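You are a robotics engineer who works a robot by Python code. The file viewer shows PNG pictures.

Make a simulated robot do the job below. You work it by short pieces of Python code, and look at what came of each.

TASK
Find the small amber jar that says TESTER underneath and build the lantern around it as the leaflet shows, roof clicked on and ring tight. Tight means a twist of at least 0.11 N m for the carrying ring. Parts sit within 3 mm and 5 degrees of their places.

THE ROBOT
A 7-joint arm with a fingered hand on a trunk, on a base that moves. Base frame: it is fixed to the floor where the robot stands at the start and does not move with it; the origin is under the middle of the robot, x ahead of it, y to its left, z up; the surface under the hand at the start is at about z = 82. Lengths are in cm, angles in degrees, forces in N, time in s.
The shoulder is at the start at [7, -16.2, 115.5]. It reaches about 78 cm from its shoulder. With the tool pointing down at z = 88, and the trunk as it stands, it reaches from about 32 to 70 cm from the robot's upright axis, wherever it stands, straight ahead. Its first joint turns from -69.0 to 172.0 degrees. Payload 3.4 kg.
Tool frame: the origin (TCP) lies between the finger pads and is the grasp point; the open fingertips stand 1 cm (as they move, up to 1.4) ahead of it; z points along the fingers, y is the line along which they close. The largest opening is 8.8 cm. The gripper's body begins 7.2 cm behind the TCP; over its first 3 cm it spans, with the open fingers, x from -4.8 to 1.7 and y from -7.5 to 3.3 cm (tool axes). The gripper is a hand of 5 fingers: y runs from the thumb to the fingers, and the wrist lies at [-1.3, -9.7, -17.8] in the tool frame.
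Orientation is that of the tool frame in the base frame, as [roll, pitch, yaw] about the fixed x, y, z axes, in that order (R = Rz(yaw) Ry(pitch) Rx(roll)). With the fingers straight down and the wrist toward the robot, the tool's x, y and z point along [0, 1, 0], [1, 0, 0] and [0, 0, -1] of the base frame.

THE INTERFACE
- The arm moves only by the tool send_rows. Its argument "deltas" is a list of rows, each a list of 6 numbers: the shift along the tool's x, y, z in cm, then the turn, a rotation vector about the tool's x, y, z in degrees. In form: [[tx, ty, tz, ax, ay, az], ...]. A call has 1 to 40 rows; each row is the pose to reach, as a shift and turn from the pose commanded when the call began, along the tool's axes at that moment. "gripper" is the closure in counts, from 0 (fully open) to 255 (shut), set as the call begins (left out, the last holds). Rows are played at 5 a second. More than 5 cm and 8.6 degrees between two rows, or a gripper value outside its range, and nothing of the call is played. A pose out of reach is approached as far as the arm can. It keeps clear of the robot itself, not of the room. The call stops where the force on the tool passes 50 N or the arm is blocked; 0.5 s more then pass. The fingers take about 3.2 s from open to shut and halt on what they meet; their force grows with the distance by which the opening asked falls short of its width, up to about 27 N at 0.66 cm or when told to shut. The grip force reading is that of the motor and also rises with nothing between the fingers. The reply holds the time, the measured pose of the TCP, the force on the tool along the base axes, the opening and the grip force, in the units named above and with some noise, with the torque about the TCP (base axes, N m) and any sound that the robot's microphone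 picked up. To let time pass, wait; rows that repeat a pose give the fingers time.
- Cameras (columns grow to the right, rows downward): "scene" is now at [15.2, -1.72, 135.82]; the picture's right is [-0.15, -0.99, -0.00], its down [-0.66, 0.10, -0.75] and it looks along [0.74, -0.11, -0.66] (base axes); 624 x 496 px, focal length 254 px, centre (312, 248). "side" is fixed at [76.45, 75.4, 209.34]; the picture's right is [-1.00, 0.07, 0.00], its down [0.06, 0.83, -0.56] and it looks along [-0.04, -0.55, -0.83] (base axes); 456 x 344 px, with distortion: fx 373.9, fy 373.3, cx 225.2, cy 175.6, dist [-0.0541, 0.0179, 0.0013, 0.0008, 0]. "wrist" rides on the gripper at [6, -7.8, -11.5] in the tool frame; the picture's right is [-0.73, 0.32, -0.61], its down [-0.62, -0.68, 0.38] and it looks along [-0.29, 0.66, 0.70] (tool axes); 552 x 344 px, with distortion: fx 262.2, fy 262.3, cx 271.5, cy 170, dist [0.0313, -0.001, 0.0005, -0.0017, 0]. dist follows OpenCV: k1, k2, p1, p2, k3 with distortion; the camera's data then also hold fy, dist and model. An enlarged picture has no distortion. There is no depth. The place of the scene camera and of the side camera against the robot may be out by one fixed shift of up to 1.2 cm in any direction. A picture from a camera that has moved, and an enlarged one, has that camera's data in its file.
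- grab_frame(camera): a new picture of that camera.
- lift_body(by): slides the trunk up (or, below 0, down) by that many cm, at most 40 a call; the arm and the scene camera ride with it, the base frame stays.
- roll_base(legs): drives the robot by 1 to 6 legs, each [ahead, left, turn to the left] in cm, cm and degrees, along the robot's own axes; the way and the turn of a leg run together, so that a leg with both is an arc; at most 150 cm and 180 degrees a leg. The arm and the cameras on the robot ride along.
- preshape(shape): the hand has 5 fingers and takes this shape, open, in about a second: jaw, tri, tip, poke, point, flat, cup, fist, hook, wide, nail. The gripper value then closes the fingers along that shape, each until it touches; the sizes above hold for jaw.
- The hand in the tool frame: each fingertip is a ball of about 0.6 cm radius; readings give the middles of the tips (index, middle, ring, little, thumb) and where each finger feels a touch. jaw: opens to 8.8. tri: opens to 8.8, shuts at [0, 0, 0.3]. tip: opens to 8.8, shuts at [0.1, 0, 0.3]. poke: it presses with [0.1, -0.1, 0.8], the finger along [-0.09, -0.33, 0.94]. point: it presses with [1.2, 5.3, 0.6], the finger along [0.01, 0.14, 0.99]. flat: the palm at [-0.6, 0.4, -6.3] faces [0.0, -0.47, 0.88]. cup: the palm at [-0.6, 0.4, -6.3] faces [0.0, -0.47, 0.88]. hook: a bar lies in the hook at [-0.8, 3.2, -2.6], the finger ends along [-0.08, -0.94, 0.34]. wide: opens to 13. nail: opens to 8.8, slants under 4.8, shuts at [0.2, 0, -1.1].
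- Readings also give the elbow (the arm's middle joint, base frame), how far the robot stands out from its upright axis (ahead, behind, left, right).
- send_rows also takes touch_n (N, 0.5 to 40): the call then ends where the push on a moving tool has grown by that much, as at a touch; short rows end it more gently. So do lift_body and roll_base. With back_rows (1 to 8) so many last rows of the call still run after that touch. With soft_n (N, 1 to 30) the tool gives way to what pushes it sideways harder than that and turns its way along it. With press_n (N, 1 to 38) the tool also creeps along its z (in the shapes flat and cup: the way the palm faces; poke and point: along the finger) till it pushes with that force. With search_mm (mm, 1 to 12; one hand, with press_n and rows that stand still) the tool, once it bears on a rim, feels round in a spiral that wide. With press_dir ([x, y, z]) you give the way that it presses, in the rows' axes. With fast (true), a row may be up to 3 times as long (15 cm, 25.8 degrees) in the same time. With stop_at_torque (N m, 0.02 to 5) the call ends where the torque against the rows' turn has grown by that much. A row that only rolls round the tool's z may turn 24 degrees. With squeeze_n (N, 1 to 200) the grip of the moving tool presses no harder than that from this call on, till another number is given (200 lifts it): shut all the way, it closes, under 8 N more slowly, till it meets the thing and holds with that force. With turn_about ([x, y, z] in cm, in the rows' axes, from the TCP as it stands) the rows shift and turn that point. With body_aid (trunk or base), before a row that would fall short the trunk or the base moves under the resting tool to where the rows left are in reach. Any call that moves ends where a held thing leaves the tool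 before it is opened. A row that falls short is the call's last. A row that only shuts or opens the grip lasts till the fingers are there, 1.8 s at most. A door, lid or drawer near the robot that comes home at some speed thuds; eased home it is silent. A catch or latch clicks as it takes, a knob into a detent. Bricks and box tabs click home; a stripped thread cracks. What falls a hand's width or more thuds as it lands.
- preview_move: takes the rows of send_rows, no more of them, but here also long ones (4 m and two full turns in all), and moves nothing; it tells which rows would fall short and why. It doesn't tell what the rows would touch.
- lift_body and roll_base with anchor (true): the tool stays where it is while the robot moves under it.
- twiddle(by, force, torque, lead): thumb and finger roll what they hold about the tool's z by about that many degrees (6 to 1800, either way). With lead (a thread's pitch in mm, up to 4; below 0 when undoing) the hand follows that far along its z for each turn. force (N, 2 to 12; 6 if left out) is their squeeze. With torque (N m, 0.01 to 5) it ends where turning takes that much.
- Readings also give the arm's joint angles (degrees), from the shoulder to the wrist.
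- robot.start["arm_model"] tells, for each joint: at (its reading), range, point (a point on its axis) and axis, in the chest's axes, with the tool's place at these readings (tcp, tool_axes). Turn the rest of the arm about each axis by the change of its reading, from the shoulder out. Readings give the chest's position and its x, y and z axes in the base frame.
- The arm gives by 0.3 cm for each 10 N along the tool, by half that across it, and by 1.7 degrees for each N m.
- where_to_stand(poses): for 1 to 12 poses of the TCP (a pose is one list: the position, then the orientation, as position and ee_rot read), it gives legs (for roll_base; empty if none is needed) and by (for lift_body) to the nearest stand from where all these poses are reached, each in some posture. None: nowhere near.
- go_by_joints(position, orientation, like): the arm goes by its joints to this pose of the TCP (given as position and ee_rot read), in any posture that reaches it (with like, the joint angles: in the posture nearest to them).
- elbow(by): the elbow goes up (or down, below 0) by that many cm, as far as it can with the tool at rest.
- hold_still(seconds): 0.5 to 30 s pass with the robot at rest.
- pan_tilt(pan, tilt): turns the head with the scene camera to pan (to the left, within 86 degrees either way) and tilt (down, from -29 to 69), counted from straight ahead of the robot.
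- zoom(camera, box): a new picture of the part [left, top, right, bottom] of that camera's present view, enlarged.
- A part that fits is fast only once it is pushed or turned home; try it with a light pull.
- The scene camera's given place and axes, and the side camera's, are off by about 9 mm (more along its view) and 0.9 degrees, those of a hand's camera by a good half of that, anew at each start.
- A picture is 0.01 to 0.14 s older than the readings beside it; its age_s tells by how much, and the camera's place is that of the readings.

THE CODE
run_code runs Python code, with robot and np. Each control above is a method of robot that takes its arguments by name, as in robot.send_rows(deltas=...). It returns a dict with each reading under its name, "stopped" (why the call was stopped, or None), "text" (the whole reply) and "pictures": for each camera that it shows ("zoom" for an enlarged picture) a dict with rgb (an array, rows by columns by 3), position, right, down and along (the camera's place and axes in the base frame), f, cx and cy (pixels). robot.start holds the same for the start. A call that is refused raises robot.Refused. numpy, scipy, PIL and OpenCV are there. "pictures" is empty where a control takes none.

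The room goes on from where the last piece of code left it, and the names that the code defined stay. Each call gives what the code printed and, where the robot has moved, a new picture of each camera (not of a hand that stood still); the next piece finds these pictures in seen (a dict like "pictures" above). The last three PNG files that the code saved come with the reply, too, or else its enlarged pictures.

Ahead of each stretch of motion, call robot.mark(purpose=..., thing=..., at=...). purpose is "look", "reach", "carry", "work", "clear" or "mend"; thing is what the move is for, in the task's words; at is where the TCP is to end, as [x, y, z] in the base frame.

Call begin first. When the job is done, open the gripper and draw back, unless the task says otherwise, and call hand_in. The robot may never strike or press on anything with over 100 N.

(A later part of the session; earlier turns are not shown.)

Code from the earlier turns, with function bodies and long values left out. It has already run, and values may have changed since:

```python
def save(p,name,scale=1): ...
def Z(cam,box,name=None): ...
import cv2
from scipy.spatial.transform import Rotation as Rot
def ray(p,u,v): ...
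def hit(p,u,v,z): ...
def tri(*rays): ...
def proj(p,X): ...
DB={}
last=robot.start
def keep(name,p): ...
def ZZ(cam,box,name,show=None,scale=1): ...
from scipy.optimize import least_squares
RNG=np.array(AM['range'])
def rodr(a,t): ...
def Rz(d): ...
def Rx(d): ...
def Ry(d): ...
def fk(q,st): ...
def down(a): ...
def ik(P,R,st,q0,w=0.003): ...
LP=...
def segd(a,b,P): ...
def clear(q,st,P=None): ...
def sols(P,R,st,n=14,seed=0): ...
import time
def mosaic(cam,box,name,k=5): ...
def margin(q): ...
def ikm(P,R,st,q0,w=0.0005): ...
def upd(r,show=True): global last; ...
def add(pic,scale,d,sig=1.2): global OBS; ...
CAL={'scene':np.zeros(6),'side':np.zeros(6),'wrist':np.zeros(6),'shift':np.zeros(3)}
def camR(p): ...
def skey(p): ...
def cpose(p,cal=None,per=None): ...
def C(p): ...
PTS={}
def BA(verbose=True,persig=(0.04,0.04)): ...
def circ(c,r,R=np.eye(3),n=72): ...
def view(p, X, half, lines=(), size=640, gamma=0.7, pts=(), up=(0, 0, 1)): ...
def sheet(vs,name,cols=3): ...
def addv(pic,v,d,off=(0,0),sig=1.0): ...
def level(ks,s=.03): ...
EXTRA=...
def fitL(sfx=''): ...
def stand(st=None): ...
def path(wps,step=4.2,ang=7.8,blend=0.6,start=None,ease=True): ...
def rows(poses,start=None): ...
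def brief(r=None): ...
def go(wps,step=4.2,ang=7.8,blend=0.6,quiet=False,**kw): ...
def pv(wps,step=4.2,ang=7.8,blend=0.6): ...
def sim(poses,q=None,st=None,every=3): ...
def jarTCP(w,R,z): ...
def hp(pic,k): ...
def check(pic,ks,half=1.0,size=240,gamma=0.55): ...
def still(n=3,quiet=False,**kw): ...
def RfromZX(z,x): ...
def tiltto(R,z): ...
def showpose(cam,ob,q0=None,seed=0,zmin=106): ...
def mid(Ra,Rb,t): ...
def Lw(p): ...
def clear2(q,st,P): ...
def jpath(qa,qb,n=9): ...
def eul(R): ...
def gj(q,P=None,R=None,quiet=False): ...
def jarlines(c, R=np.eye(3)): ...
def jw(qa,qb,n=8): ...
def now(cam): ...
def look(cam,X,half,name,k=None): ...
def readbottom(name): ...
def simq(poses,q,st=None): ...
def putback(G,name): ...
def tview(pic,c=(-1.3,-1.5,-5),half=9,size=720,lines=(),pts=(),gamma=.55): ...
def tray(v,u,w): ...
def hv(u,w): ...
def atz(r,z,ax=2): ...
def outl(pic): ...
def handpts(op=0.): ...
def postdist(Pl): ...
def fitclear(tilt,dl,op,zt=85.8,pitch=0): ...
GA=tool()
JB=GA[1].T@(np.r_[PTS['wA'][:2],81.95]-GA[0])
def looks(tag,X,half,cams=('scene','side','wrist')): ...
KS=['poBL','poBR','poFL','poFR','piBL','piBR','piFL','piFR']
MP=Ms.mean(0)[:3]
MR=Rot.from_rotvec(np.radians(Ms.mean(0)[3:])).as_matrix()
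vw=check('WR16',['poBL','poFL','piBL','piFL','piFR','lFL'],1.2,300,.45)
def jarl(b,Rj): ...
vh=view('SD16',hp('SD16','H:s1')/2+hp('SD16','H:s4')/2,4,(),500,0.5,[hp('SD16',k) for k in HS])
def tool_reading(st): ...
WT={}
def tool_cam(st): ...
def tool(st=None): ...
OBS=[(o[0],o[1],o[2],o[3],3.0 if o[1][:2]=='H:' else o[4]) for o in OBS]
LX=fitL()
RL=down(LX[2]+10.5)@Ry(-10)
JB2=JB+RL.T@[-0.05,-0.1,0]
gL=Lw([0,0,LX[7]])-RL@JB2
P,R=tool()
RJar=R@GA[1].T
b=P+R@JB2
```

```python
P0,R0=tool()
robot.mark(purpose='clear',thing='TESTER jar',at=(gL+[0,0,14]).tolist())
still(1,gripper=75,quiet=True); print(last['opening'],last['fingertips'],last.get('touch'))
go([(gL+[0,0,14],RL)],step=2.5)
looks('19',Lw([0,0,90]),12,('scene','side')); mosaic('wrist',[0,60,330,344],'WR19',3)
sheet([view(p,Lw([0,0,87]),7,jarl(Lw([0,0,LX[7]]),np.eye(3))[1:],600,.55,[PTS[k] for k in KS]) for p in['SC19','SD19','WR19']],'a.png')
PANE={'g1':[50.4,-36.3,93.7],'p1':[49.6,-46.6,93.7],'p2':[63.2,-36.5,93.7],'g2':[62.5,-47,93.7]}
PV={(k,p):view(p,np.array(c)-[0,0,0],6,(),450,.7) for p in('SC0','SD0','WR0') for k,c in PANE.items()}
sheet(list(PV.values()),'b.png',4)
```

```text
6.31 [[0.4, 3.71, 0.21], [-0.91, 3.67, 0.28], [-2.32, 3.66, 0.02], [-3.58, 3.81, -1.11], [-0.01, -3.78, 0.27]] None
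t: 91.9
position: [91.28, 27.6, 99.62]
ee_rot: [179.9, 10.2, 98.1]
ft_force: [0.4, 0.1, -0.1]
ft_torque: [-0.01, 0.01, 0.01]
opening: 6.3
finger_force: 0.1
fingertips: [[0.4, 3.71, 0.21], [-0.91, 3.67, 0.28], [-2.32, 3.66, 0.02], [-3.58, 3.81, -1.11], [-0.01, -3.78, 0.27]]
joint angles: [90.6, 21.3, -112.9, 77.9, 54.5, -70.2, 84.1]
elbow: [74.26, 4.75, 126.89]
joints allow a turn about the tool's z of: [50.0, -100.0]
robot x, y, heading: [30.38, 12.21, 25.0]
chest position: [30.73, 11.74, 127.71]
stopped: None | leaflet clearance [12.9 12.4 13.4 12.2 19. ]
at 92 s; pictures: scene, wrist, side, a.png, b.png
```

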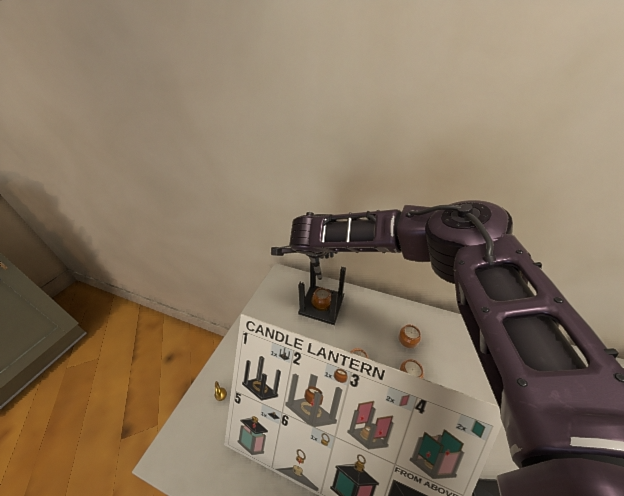

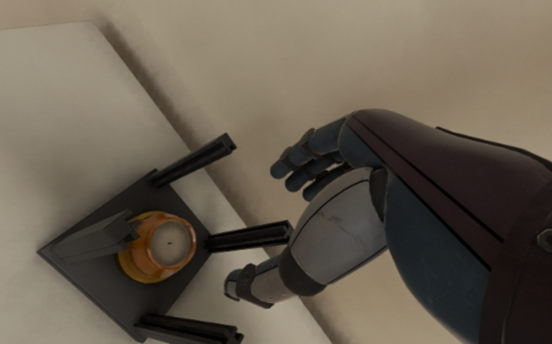

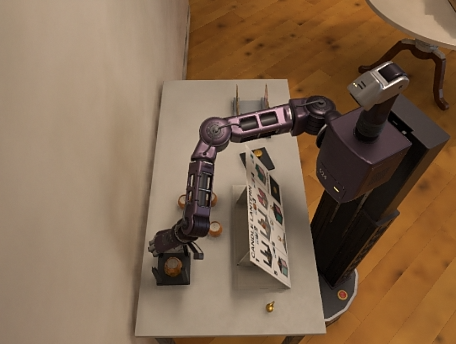

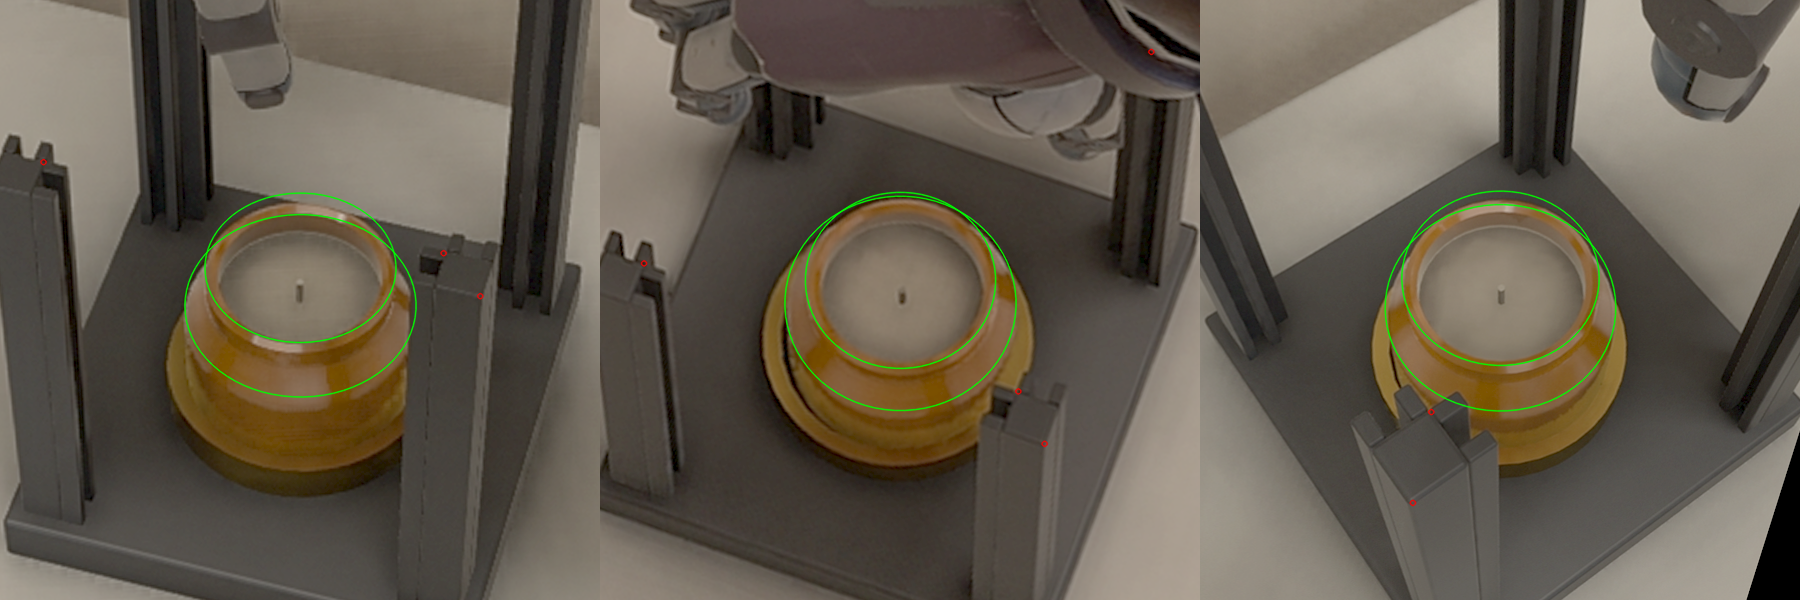

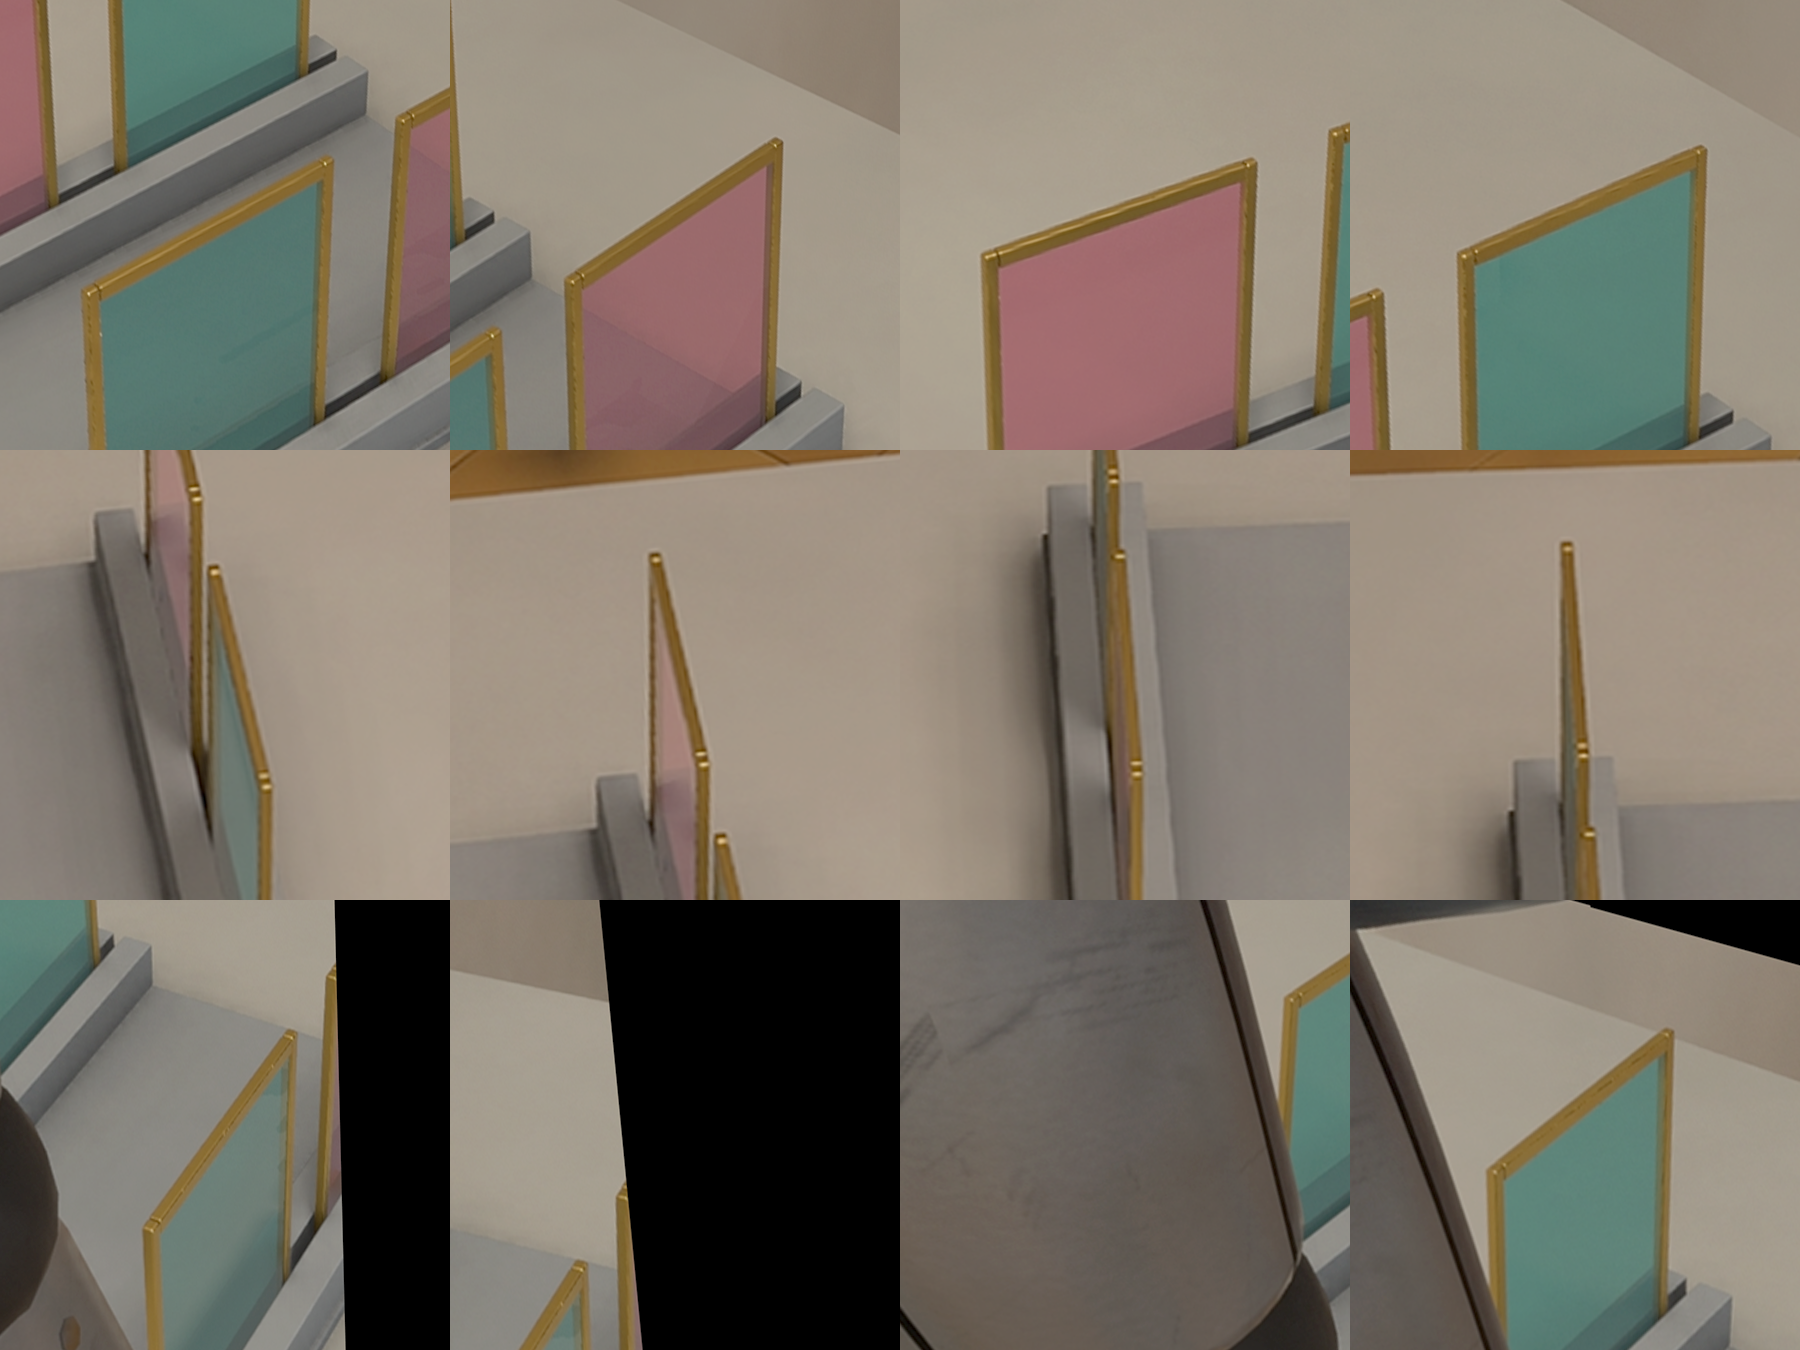

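```python
D={'SC0':dict(g1=[(90,290),(327,159)],p1=[(572,278),(777,141)],p2=[(989,253),(1251,161)],g2=[(1465,253),(1701,149)]),
'SD0':dict(g1=[(265,783),(213,569)],p1=[(703,761),(655,555)],p2=[(1136,771),(1120,553)],g2=[(1583,753),(1567,544)]),
'WR0':dict(g1=[(151,1224),(291,1034)],g2=[(1495,1169),(1668,1031)])}
for p,d in D.items():
    for k,(a,b) in d.items(): addv(p,PV[(k,p)],{k+'L':(a[0]%450,a[1]%450),k+'R':(b[0]%450,b[1]%450)})
EXTRA.append(level([k+s for k in PANE for s in 'LR']))
sg=BA(False,persig=(.07,.07)); LX=fitL()
for k in PANE:
    a,b=PTS[k+'L'],PTS[k+'R']; print(k,(a+b)/2,sg[k+'L'],'len',np.linalg.norm(a-b).round(2),'yaw',(np.degrees(np.arctan2(*(a-b)[1::-1]))-90).round(2))
print('table',PTS['tFL'][2],'wick',PTS['wA'][2])
def panebox(top,R,w=8.4,h=11.6,t=.3):
    # R: columns normal, along, up ; top: centre of top edge
    L=[]
    for s in(-1,1): L.append(np.array([top+R@[s*t/2,a*w/2,-b*h] for a,b in[(-1,0),(1,0),(1,1),(-1,1),(-1,0)]]))
    return L
def panepose(k):
    a,b=PTS[k+'L'],PTS[k+'R']; return (a+b)/2,np.degrees(np.arctan2(*(a-b)[1::-1]))-90
L=sum([panebox(panepose(k)[0],Rz(panepose(k)[1])) for k in PANE],[])
sheet([view(p,[56.5,-41,88],13,L,900,.7) for p in('SC0','SD0')],'a.png')
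sheet([view('WR19',PTS['piFL'],1.6,(),600,.45),view('WR19',PTS['piBL'],1.6,(),600,.45)],'b.png')
def ortho(pic,c,ax,ay,half,size=600,gamma=.5):
    p=C(pic); U,V=np.meshgrid(np.linspace(-half,half,size),np.linspace(-half,half,size))
    m=proj(p,(np.array(c)+U[...,None]*ax+V[...,None]*ay).reshape(-1,3)).reshape(size,size,2).astype(np.float32)
    return {'rgb':(255*(cv2.remap(p['rgb'],m[...,0],m[...,1],cv2.INTER_CUBIC)/255.)**gamma).astype(np.uint8)}
sheet([ortho(p,Lw([-4.5,4.5,LX[6]]),Rz(LX[2])[:,0],-Rz(LX[2])[:,1],1.2,600,.4) for p in('WR16','WR19')],'c.png')
```

```text
cx cy yaw out in plate ztop zplate asym [91.4  27.24 -2.53  5.24  4.32  5.6  95.42 83.52 -0.01] rms 0.021810910047940762
g1 [ 50.16 -35.63  94.38] [0.07 0.1  0.12] len 8.1 yaw -3.64
p1 [ 49.48 -46.6   94.38] [0.09 0.12 0.12] len 8.18 yaw -3.61
p2 [ 63.14 -36.42  94.38] [0.09 0.1  0.12] len 8.13 yaw -3.82
g2 [ 62.44 -47.39  94.38] [0.09 0.12 0.12] len 8.16 yaw -3.54
table 81.84085779010022 wick 86.26246677131053
at 92 s; pictures: a.png, b.png, c.png
```

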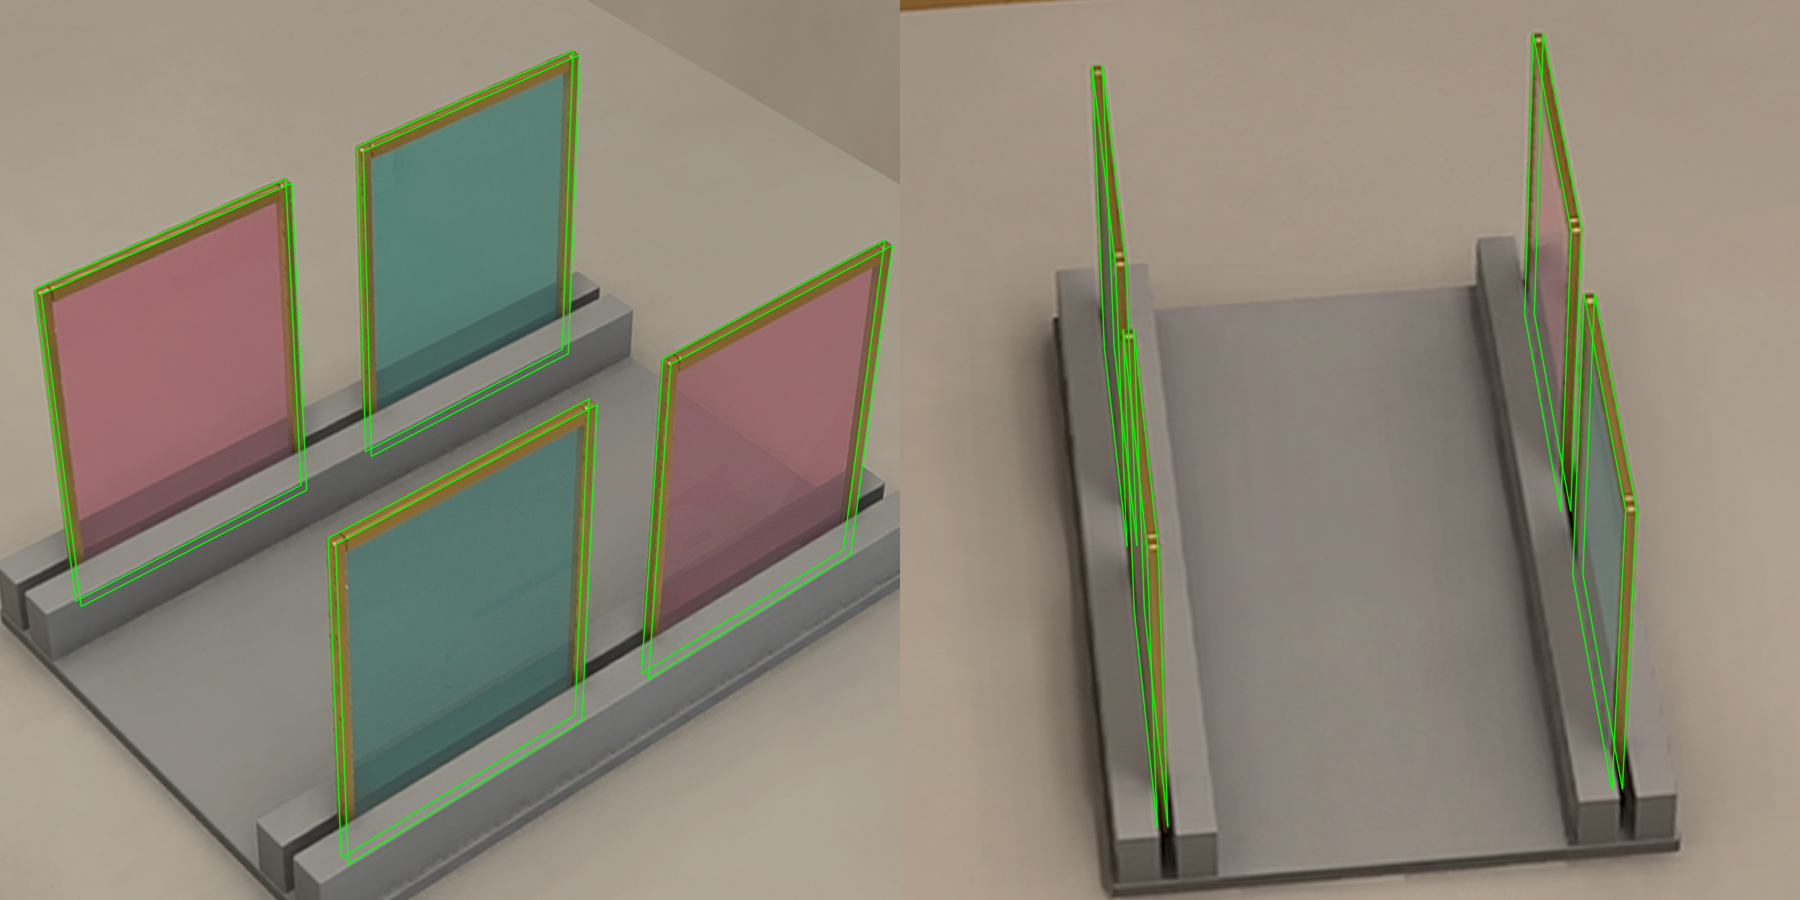

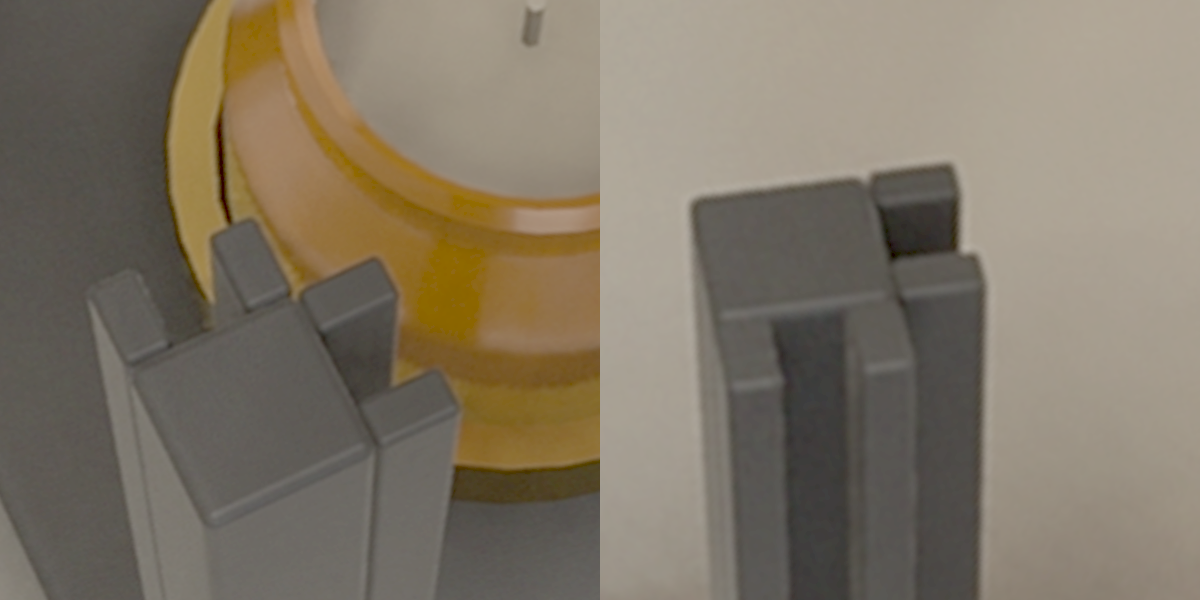

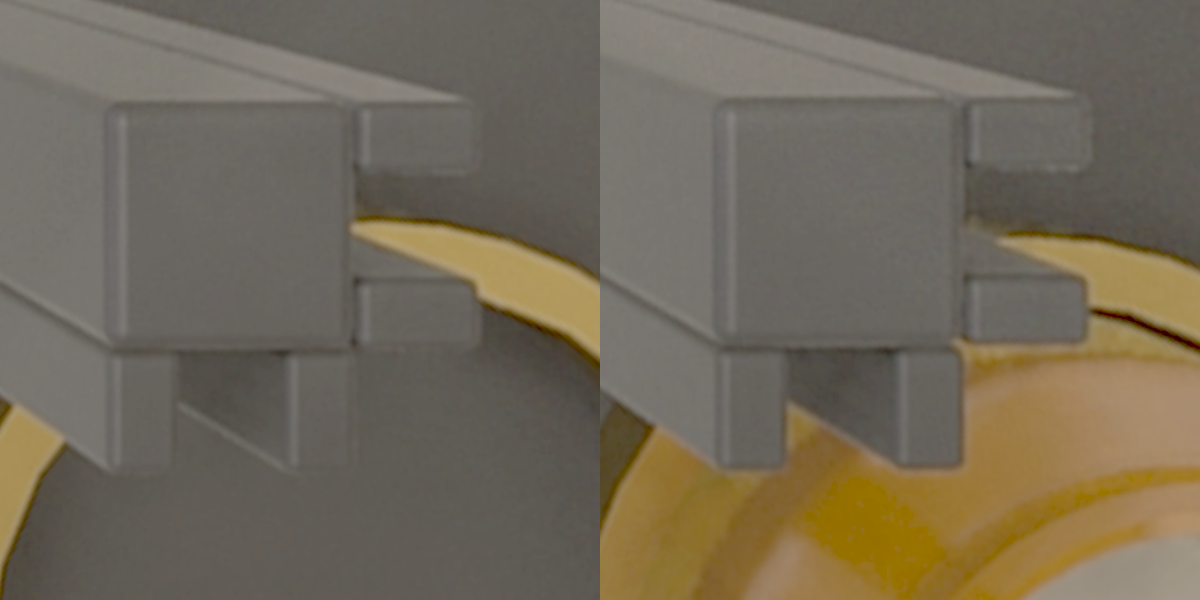

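```python
RP=down(-3.65); PX=-0.7; DEP=1.3
def paneTCP(k): return panepose(k)[0]-RP@[PX,0,-DEP]
def slot(name):
    c,a={'left':([0,4.78],90),'right':([0,-4.78],90),'far':([4.78,0],0),'near':([-4.78,0],0)}[name]
    return Lw([c[0],c[1],LX[6]]),down(LX[2]+a)
st=stand(); q=np.array(last['joint angles'])
def postures(P,R,sgn,n=7):
    out=[]
    for j3 in np.linspace(-140,-50,n):
        q,e=ikm(P,R,st,np.array([60,100,j3,80,40 if sgn>0 else 130,40*sgn,50 if sgn>0 else -50.]),0.0005)
        def f(x):
            p,r,_=fk(x,st); return np.r_[p-P,30*Rot.from_matrix(r@R.T).as_rotvec(),.05*(x[2]-j3)]
        s=least_squares(f,q); out.append(s.x)
    return out
def swivel(P,R,q0,n=9):
    out=[]
    for j1 in np.linspace(0,130,n):
        def f(x):
            p,r,_=fk(x,st); return np.r_[p-P,30*Rot.from_matrix(r@R.T).as_rotvec(),.05*(x[0]-j1)]
        s=least_squares(f,q0); q0=s.x; print('   ',s.x.round(),round(margin(s.x)),round(s.cost,2),fk(s.x,st)[2][3].round())
for k in ('p2','p1','g1','g2'):
    print(k); swivel(paneTCP(k),RP,np.array([10,101,-126,67,83,59,51.]),7)
```

```text
p2
    [   0.  109. -103.   99.  100.   46.   21.] 35 0.0 [ 56. -27. 135.]
    [  22.  112. -115.   99.   94.   37.   19.] 32 0.0 [ 52. -29. 136.]
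    [  43.  117. -125.   99.   86.   25.   19.] 22 0.0 [ 47. -30. 135.]
    [  65.  126. -129.   99.   56.    9.   38.] 18 0.0 [ 41. -30. 133.]
    [  87.  137. -126.   99.  -75.   16.  155.] 10 0.0 [ 34. -29. 127.]
    [ 108.  148. -119.   99.  -96.   39.  159.] -1 0.0 [ 30. -26. 119.]
    [ 130.  157. -107.   99. -109.   63.  152.] -10 0.0 [ 32. -22. 110.]
p1
    [   0.   84. -152.   71.  113.   89.   40.] -8 0.0 [ 54. -29. 123.]
    [  15.   76. -180.   72.  126.   97.   45.] -33 0.08 [ 56. -27. 120.]
    [  22.   80. -180.   74.  119.   93.   41.] -33 0.88 [ 56. -28. 122.]
    [  65.   98. -198.   71.   95.   75.   37.] -51 0.0 [ 51. -30. 128.]
    [  87.   94. -227.   71.  102.   80.   38.] -80 0.0 [ 53. -29. 126.]
    [ 108.   93. -251.   71.  104.   82.   38.] -104 0.0 [ 53. -29. 125.]
    [ 130.   93. -274.   71.  106.   83.   38.] -127 0.0 [ 53. -29. 125.]
g1
    [   0.  101. -129.  104.  102.   74.   12.] 7 0.0 [ 55. -28. 131.]
    [  22.  106. -143.  104.   98.   66.   11.] 4 0.0 [ 52. -29. 133.]
    [  43.  119. -149.  104.   87.   48.   10.] -2 0.0 [ 45. -30. 136.]
    [  65.  139. -143.  104.   55.   21.   26.] 4 0.0 [ 34. -28. 135.]
    [  87.  159. -128.  104.  -56.   22.  121.] -12 0.0 [ 24. -24. 128.]
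    [ 108.  171. -111.  104.  -87.   48.  136.] -24 0.0 [ 21. -19. 117.]
    [ 130.  175.  -93.  104. -102.   74.  134.] -28 0.0 [ 25. -15. 108.]
g2
    [   0.   97. -118.   65.   88.   59.   50.] 22 0.0 [ 56. -28. 129.]
    [  22.   99. -133.   65.   82.   55.   51.] 14 0.0 [ 54. -29. 130.]
    [  43.  104. -144.   65.   70.   48.   53.] 3 0.0 [ 52. -30. 130.]
    [  65.  113. -144.   65.   43.   36.   64.] 3 0.0 [ 47. -31. 130.]
    [  87.  125. -134.   65.  -12.   31.   97.] 13 0.0 [ 40. -31. 127.]
    [ 108.  136. -119.   65.  -63.   44.  124.] 11 0.0 [ 36. -29. 120.]
    [ 130.  142. -102.   65.  -96.   64.  128.] 5 0.0 [ 37. -26. 113.]
at 92 s; pictures: none, as the robot has not moved
```

```python
JARS=np.array([np.r_[PTS[w][:2],z]+[dx,dy,0] for w in('wB','wC','wD') for z in(84,86.6) for dx,dy in[(2,0),(-2,0),(0,2),(0,-2)]])
def panepts(k):
    c,y=panepose(k); return np.array([c+Rz(y)@[0,a,-b] for a in np.linspace(-4.2,4.2,6) for b in np.linspace(0,11,6)])
LANT=np.array([Lw([sx*4.8,sy*4.8,z]) for sx in(-1,0,1) for sy in(-1,0,1) if sx or sy for z in np.arange(84.5,95.6,1)])
def report(poses,q=None,held=None,others=None,every=2,st=None):
    q=np.array(last['joint angles']) if q is None else q; st=stand() if st is None else st
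    for i,(P,R) in enumerate(poses):
        q,e=ikm(P,R,st,q,0.003)
        if i%every==0 or i==len(poses)-1:
            s='%2d %s %s e%.1f m%d leaf %.1f lant %.1f'%(i,P.round(1),q.round().astype(int),e,margin(q),clear2(q,st,LP),clear2(q,st,LANT))
            if others is not None: s+=' oth %.1f'%clear2(q,st,others)
            if held is not None:
                Hh=P+held@R.T; dd=lambda X:np.linalg.norm(Hh[:,None]-X[None],axis=2).min()
                s+=' | held leaf %.1f lant %.1f jars %.1f'%(dd(LP),dd(LANT),dd(JARS))
                if others is not None: s+=' oth %.1f'%dd(others)
            print(s)
    return q
def jpathw(keys,n=6,st=None):
    # keys: list of (q,P,R); FK of joint lines, with the model's offset blended out so that the keys are hit exactly
    st=stand() if st is None else st; W=[]
    for (qa,Pa,Ra),(qb,Pb,Rb) in zip(keys[:-1],keys[1:]):
        da=Pa-fk(qa,st)[0]; db=Pb-fk(qb,st)[0]
        for t in np.linspace(0,1,n+1)[1:-1]:
            P,R,_=fk(qa+(qb-qa)*t,st); W.append((P+da*(1-t)+db*t,R))
        W.append((np.array(Pb,float),Rb))
    return W
def key(P,R,seed,st=None):
    q,e=ikm(np.array(P,float),R,stand() if st is None else st,np.array(seed,float),0.002); assert e<.3,(e,q); return (q,np.array(P,float),R)
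def here(): return (np.array(last['joint angles']),)+tool()
g=paneTCP('p2')
K=[here(),key(g+[0,0,6],RP,[45,117,-120,99,80,25,25])]; print(K[1][0])
W=jpathw(K,10)
report(path(W),others=np.vstack([panepts(k) for k in PANE])); pv(W)
```

```text
[  32.97  126.08 -113.7   105.21   76.26   23.43   30.36]
 0 [91.1 26.1 98.2] [  92   23 -118   79   57  -65   85] e0.0 m15 leaf 12.4 lant -0.5 oth 40.3
 2 [90.2 19.9 92.7] [  88   32 -121   82   60  -55   81] e0.0 m25 leaf 11.8 lant -1.3 oth 38.6
 4 [88.2 13.3 88. ] [  83   42 -122   84   61  -46   77] e0.0 m24 leaf 10.4 lant 5.3 oth 34.0
 6 [85.4  6.3 84.5] [  78   53 -123   87   62  -37   71] e0.0 m24 leaf 8.7 lant 11.0 oth 29.0
 8 [81.8 -0.9 82.3] [  73   64 -123   90   63  -28   66] e0.0 m23 leaf 7.1 lant 19.0 oth 24.1
10 [78.  -8.2 81.7] [  68   76 -123   93   64  -19   60] e0.0 m23 leaf 8.3 lant 27.6 oth 17.7
12 [ 74.  -15.4  82.9] [  64   88 -123   96   66  -11   53] e0.0 m23 leaf 9.6 lant 36.1 oth 10.9
14 [ 70.3 -22.3  85.8] [  54  100 -118   99   71   -2   43] e0.0 m29 leaf 11.5 lant 44.0 oth 5.2
16 [ 67.  -28.4  90.3] [  47  112 -116  102   67    6   42] e0.0 m30 leaf 15.7 lant 50.9 oth 0.1
18 [ 64.3 -33.6  96.2] [  45  124 -116  105   64   13   40] e0.0 m23 leaf 20.4 lant 52.0 oth -2.5
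20 [ 63.2 -35.7  99.1] [  43  129 -115  105   64   16   38] e0.0 m18 leaf 22.3 lant 52.0 oth 0.3
21 rows: every row is in reach
fingertips at the last pose, as now bent (base frame): [[66.7, -35.3, 98.3], [66.6, -36.7, 98.3], [66.5, -38.1, 98.6], [66.5, -39.4, 99.7], [59.2, -35.3, 98.5]]
at 92 s; pictures: scene, wrist, side
```

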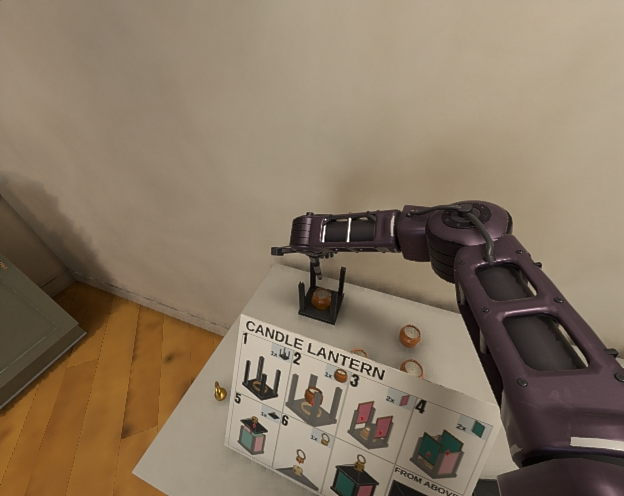

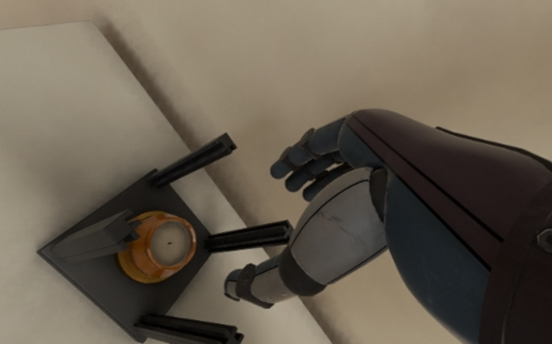

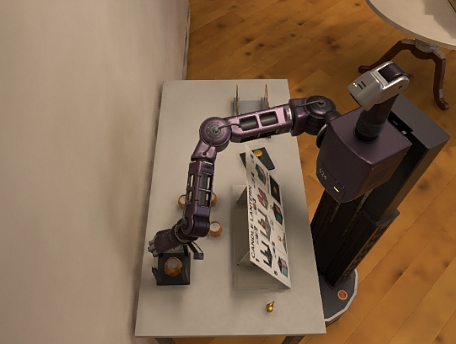

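```python
def optpath(Pe,Re,qe,zmin,held=None,others=None,N=8,start=None,st=None,tiltmax=12,mg=18):
    from scipy.sparse import lil_matrix
    q0,P0,R0=here() if start is None else start; st=stand() if st is None else st
    off=P0-fk(q0,st)[0]; Pe=np.array(Pe,float)
    LPs=LP[(LP[:,2]>96)|(LP[:,1]<-3)]
    def node(q,i):
        P,R,pts=fk(q,st); P=P+off*(1-i/N); m=np.minimum(q-RNG[:,0],RNG[:,1]-q)
        out=[.25*np.maximum(mg-m,0)]
        if i==N: out+=[10*(P-Pe),300*Rot.from_matrix(R@Re.T).as_rotvec(),[2*max(6-clear2(q,st,LPs),0)]]
        else:
            hp_=0
            if held is not None:
                Hh=P+held@R.T; dd=lambda X:np.linalg.norm(Hh[:,None]-X[None],axis=2).min()
                hp_=max(7-dd(LPs),0)+max(3.5-dd(LANT),0)+max(5-dd(JARS),0)+(max(4-dd(others),0) if others is not None else 0)
            out+=[[3*max(zmin-P[2],0),.5*max(np.degrees(np.arccos(-R[2,2]))-tiltmax,0),2*max(8-clear2(q,st,LPs),0),2*max(2-clear2(q,st,LANT),0),2*hp_,2*max(2-clear2(q,st,others),0) if others is not None else 0,max(pts[5][0]-95,0)]]
        return P,R,np.concatenate(out)
    def f(x):
        Q=np.vstack([q0,x.reshape(N,7)]); out=[]; Pp,Rp=P0,R0
        for i in range(1,N+1):
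            P,R,o=node(Q[i],i); out+=[o,.1*(Q[i]-Q[i-1]),.25*(P-Pp),8*Rot.from_matrix(R@Rp.T).as_rotvec()]; Pp,Rp=P,R
        return np.concatenate(out)
    x0=np.array([q0+(np.array(qe)-q0)*t for t in np.linspace(0,1,N+1)[1:]]).ravel()
    n=len(f(x0))//N; S=lil_matrix((n*N,7*N))
    for i in range(N): S[n*i:n*i+n,max(0,7*i-7):7*i+7]=1
    s=least_squares(f,x0,jac_sparsity=S,max_nfev=150)
    Q=s.x.reshape(N,7); W=[node(Q[i],i+1)[:2] for i in range(N-1)]+[(Pe,Re)]
    print('cost',round(s.cost,1),'end',Q[-1].round(),'err',np.linalg.norm(node(Q[-1],N)[0]-Pe).round(2),'maxtilt',max(np.degrees(np.arccos(np.clip(-w[1][2,2],-1,1))) for w in W).round())
    return W,Q
OTH=np.vstack([panepts(k) for k in PANE])
t0=time.time()
W,Q=optpath(g+[0,0,6],RP,[45,125,-115,105,65,16,38],100,others=OTH); print(time.time()-t0)
qe=report(path(W+[(g,RP)]),others=OTH); pv(W+[(g,RP)])
HELD=np.array([[PX+a,0,b] for a in(-4.2,0,4.2) for b in(2,6,10.6)])
sP,sR=slot('left'); hov=sP-sR@[PX,0,10.6]+[0,0,2]
qu,_=ikm(g+[0,0,5],RP,st,qe,.003)
OTH2=np.vstack([panepts(k) for k in PANE if k!='p2'])
W2,Q2=optpath(hov,sR,[85,25,-100,60,114,-55,-40],100,held=HELD,others=OTH2,start=(qu,g+[0,0,5],RP))
report(path([(g+[0,0,5],RP)]+W2+[(hov-[0,0,13.8],sR)],start=(g,RP)),q=qe,held=HELD,others=OTH2)
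```

```text
cost 39.9 end [  53.  132. -116.  105.   36.   10.   62.] err 0.01 maxtilt 8.0
3.8600215911865234
 0 [91.7 25.6 99.7] [  94   25 -118   81   56  -66   86] e0.0 m15 leaf 12.9 lant 0.5 oth 40.3
 2 [ 92.8  17.5 100. ] [  98   40 -122   92   53  -57   86] e0.0 m23 leaf 14.7 lant 3.0 oth 38.8
 4 [ 92.2   9.4 100. ] [  99   57 -123  101   48  -52   82] e0.0 m24 leaf 14.6 lant 10.1 oth 34.1
 6 [ 90.4   1.4 100. ] [  99   73 -123  108   44  -47   77] e0.0 m24 leaf 12.5 lant 17.8 oth 29.5
 8 [ 87.4  -6.2 100. ] [  99   90 -122  113   43  -42   68] e0.0 m24 leaf 10.9 lant 25.5 oth 26.0
10 [ 83.5 -13.4 100. ] [  97  106 -119  116   45  -37   56] e0.0 m27 leaf 8.2 lant 32.7 oth 22.6
12 [ 78.9 -20.1 100. ] [  89  118 -114  117   52  -29   44] e0.0 m27 leaf 8.7 lant 39.9 oth 15.2
14 [ 73.5 -26.3 100. ] [  76  127 -110  115   63  -18   33] e0.0 m20 leaf 12.9 lant 47.1 oth 7.9
16 [ 67.6 -31.9  99.6] [  52  129 -110  110   67    4   33] e0.0 m17 leaf 18.4 lant 52.0 oth 2.2
18 [ 63.4 -35.6  96.5] [  50  127 -120  103   66   14   33] e0.0 m20 leaf 22.1 lant 52.0 oth -2.2
20 [ 63.2 -35.7  93.1] [  60  123 -128   99   70   13   27] e0.0 m18 leaf 21.8 lant 52.0 oth -3.7
21 rows: every row is in reach
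fingertips at the last pose, as now bent (base frame): [[66.7, -35.3, 92.4], [66.6, -36.7, 92.3], [66.5, -38.1, 92.6], [66.5, -39.4, 93.7], [59.2, -35.3, 92.5]]
cost 56.3 end [ 86.  26. -86.  57. 108. -59. -38.] err 0.02 maxtilt 8.0
 0 [ 63.3 -35.6  95. ] [  54  125 -123  102   69   14   29] e0.0 m22 leaf 21.9 lant 52.0 oth 2.3 | held leaf 27.8 lant 59.4 jars 34.1 oth 2.8
 2 [ 67.2 -32.3  99. ] [  47  127 -111  109   69   11   30] e0.0 m19 leaf 19.2 lant 52.0 oth 7.5 | held leaf 24.8 lant 54.7 jars 29.5 oth 7.8
 4 [ 73.1 -26.6  99.9] [  54  123 -104  112   68    2   26] e0.0 m23 leaf 14.4 lant 47.4 oth 15.3 | held leaf 21.8 lant 47.4 jars 22.6 oth 16.8
 6 [ 78.5 -20.3 100. ] [ 52 115 -95 112  67  -4  24] e0.0 m31 leaf 10.2 lant 40.1 oth 23.0 | held leaf 20.3 lant 40.0 jars 16.1 oth 25.8
 8 [ 83.1 -13.5 100.2] [ 45 105 -80 110  82 -11   7] e0.0 m34 leaf 8.2 lant 32.7 oth 27.9 | held leaf 20.9 lant 32.8 jars 10.8 oth 34.7
10 [ 87.1  -6.2 101. ] [ 50  92 -72 105  88 -26  -5] e0.0 m39 leaf 9.8 lant 25.5 oth 28.4 | held leaf 22.8 lant 25.7 jars 4.8 oth 43.7
12 [ 89.8   1.5 101.9] [ 57  78 -69  98  89 -40 -12] e0.0 m41 leaf 13.0 lant 17.8 oth 27.3 | held leaf 23.9 lant 18.6 jars 4.7 oth 51.1
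14 [ 91.4   9.6 103.1] [ 65  64 -69  89  90 -52 -19] e0.0 m29 leaf 10.9 lant 10.8 oth 29.7 | held leaf 24.2 lant 11.4 jars 9.8 oth 57.2
16 [ 92.1  17.7 104.6] [ 72  49 -71  78  93 -60 -26] e0.0 m21 leaf 9.3 lant 6.0 oth 34.2 | held leaf 23.6 lant 4.7 jars 13.8 oth 62.9
18 [ 91.6  25.7 106.5] [ 79  37 -76  68  97 -62 -31] e0.0 m19 leaf 10.4 lant 7.0 oth 38.0 | held leaf 22.1 lant 2.1 jars 18.3 oth 68.7
20 [ 90.9  31.7 105.8] [ 81  26 -80  57 101 -60 -38] e0.0 m20 leaf 10.6 lant 5.8 oth 39.6 | held leaf 21.2 lant 0.5 jars 21.5 oth 73.3
22 [90.9 32.  98. ] [ 73  23 -80  50 102 -54 -46] e0.0 m26 leaf 7.3 lant -2.0 oth 39.1 | held leaf 24.1 lant 0.1 jars 20.0 oth 73.6
24 [90.9 32.  94.2] [ 70  20 -79  43 103 -52 -52] e0.0 m23 leaf 5.6 lant -4.4 oth 38.9 | held leaf 26.0 lant 0.3 jars 20.0 oth 73.6
at 92 s; pictures: scene, wrist, side
```

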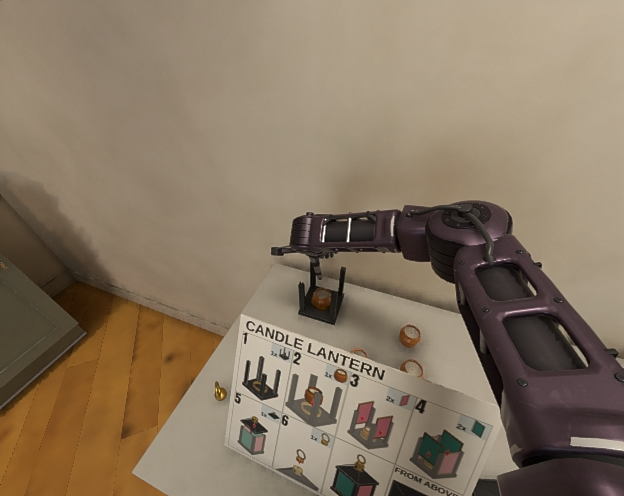

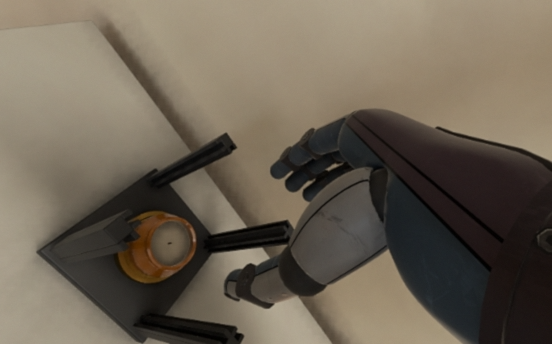

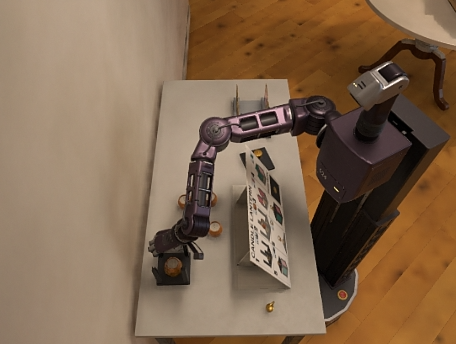

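```python
robot.mark(purpose='reach',thing='pink pane',at=g.tolist())
go(W,gripper=160)
mosaic('wrist',[40,100,400,344],'WR20',3)
def paneview(pics,k,name='a.png'):
    c,y=panepose(k); sheet([view(p,c-[0,0,3],7,panebox(c,Rz(y),8.44,11.8),800,.7,[PTS[k+'L'],PTS[k+'R']]) for p in pics],name)
paneview(['WR20'],'p2')
```

```text
t: 97.0
position: [62.98, -35.69, 98.55]
ee_rot: [179.9, -0.7, 86.2]
ft_force: [0.3, 1.1, 0.3]
ft_torque: [0.0, -0.02, 0.0]
opening: 3.23
finger_force: 0.1
fingertips: [[0.54, 2.24, 0.31], [-0.86, 2.3, 0.25], [-2.24, 2.32, 0.0], [-3.54, 2.41, -0.99], [-0.08, -2.3, 0.24]]
joint angles: [40.7, 128.1, -115.3, 106.0, 69.9, 18.0, 33.6]
elbow: [43.74, -28.28, 139.84]
joints allow a turn about the tool's z of: [0.0, -360.0]
robot x, y, heading: [30.38, 12.21, 25.0]
chest position: [30.51, 11.43, 127.58]
stopped: None | leaflet clearance [22.4 28.6 27.3 22.6 28.4]
at 97 s; pictures: scene, wrist, side, a.png
```

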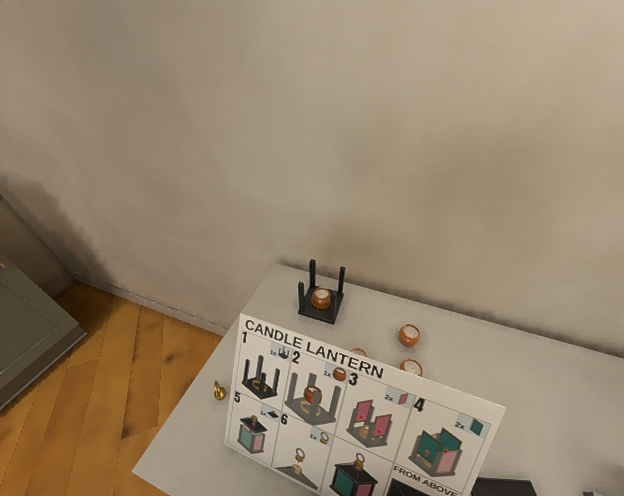

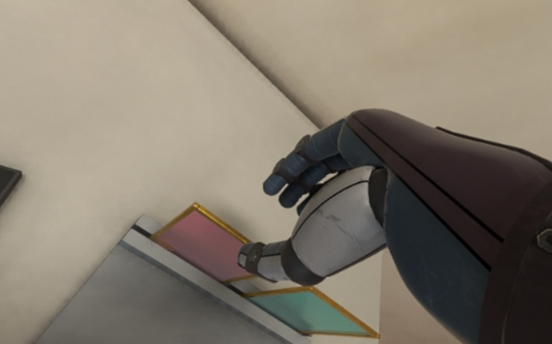

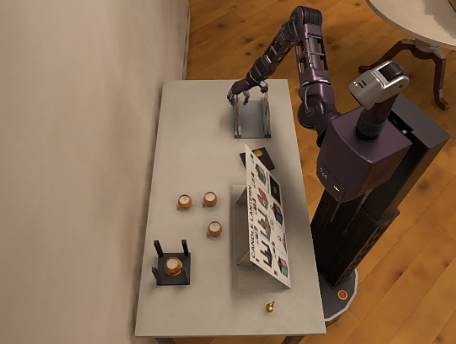

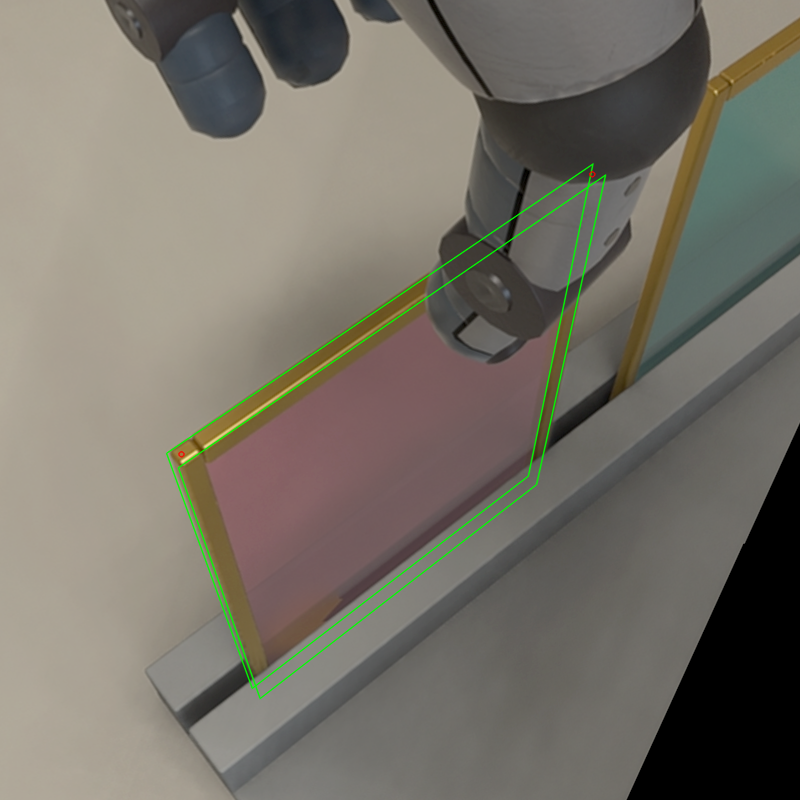

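```python
PX=-0.9; DEP=1.5; g=paneTCP('p2')
go([(g,RP)],step=2.5,quiet=True); print(last['position'],g,last['ee_rot'])
still(1,gripper=255,squeeze_n=16)
mosaic('wrist',[100,100,400,344],'WR21',3)
paneview(['WR21'],'p2')
```

```text
[62.99, -35.53, 92.96] [ 63.2  -35.52  92.88] [-179.6, 0.4, 86.3]
t: 100.6
position: [63.03, -35.5, 92.85]
ee_rot: [-179.4, 0.6, 86.6]
ft_force: [-0.2, -0.1, 0.2]
mean force: [-0.12, -0.2, 0.27]
ft_torque: [-0.01, 0.03, 0.22]
opening: 0.0
finger_force: 15.9
fingertips: [[0.39, 0.55, 0.22], [-0.94, 0.44, 0.34], [-2.33, 0.58, 0.15], [-3.64, 0.39, -0.91], [-0.03, -0.6, 0.29]]
touch: [[0.52, 0.07, 0.33], [-0.9, 0.01, 0.43], [-2.26, 0.09, 0.1], [-3.64, -0.08, -0.93], [0.02, -0.15, 0.3]]
joint angles: [58.1, 123.6, -126.8, 101.4, 77.5, 12.0, 19.0]
elbow: [42.54, -30.01, 133.99]
joints allow a turn about the tool's z of: [0.0, -290.0]
robot x, y, heading: [30.38, 12.21, 25.0]
chest position: [30.51, 11.42, 127.58]
stopped: None | leaflet clearance [22.4 27.2 27.  21.5 28.3]
at 101 s; pictures: scene, wrist, side, a.png
```

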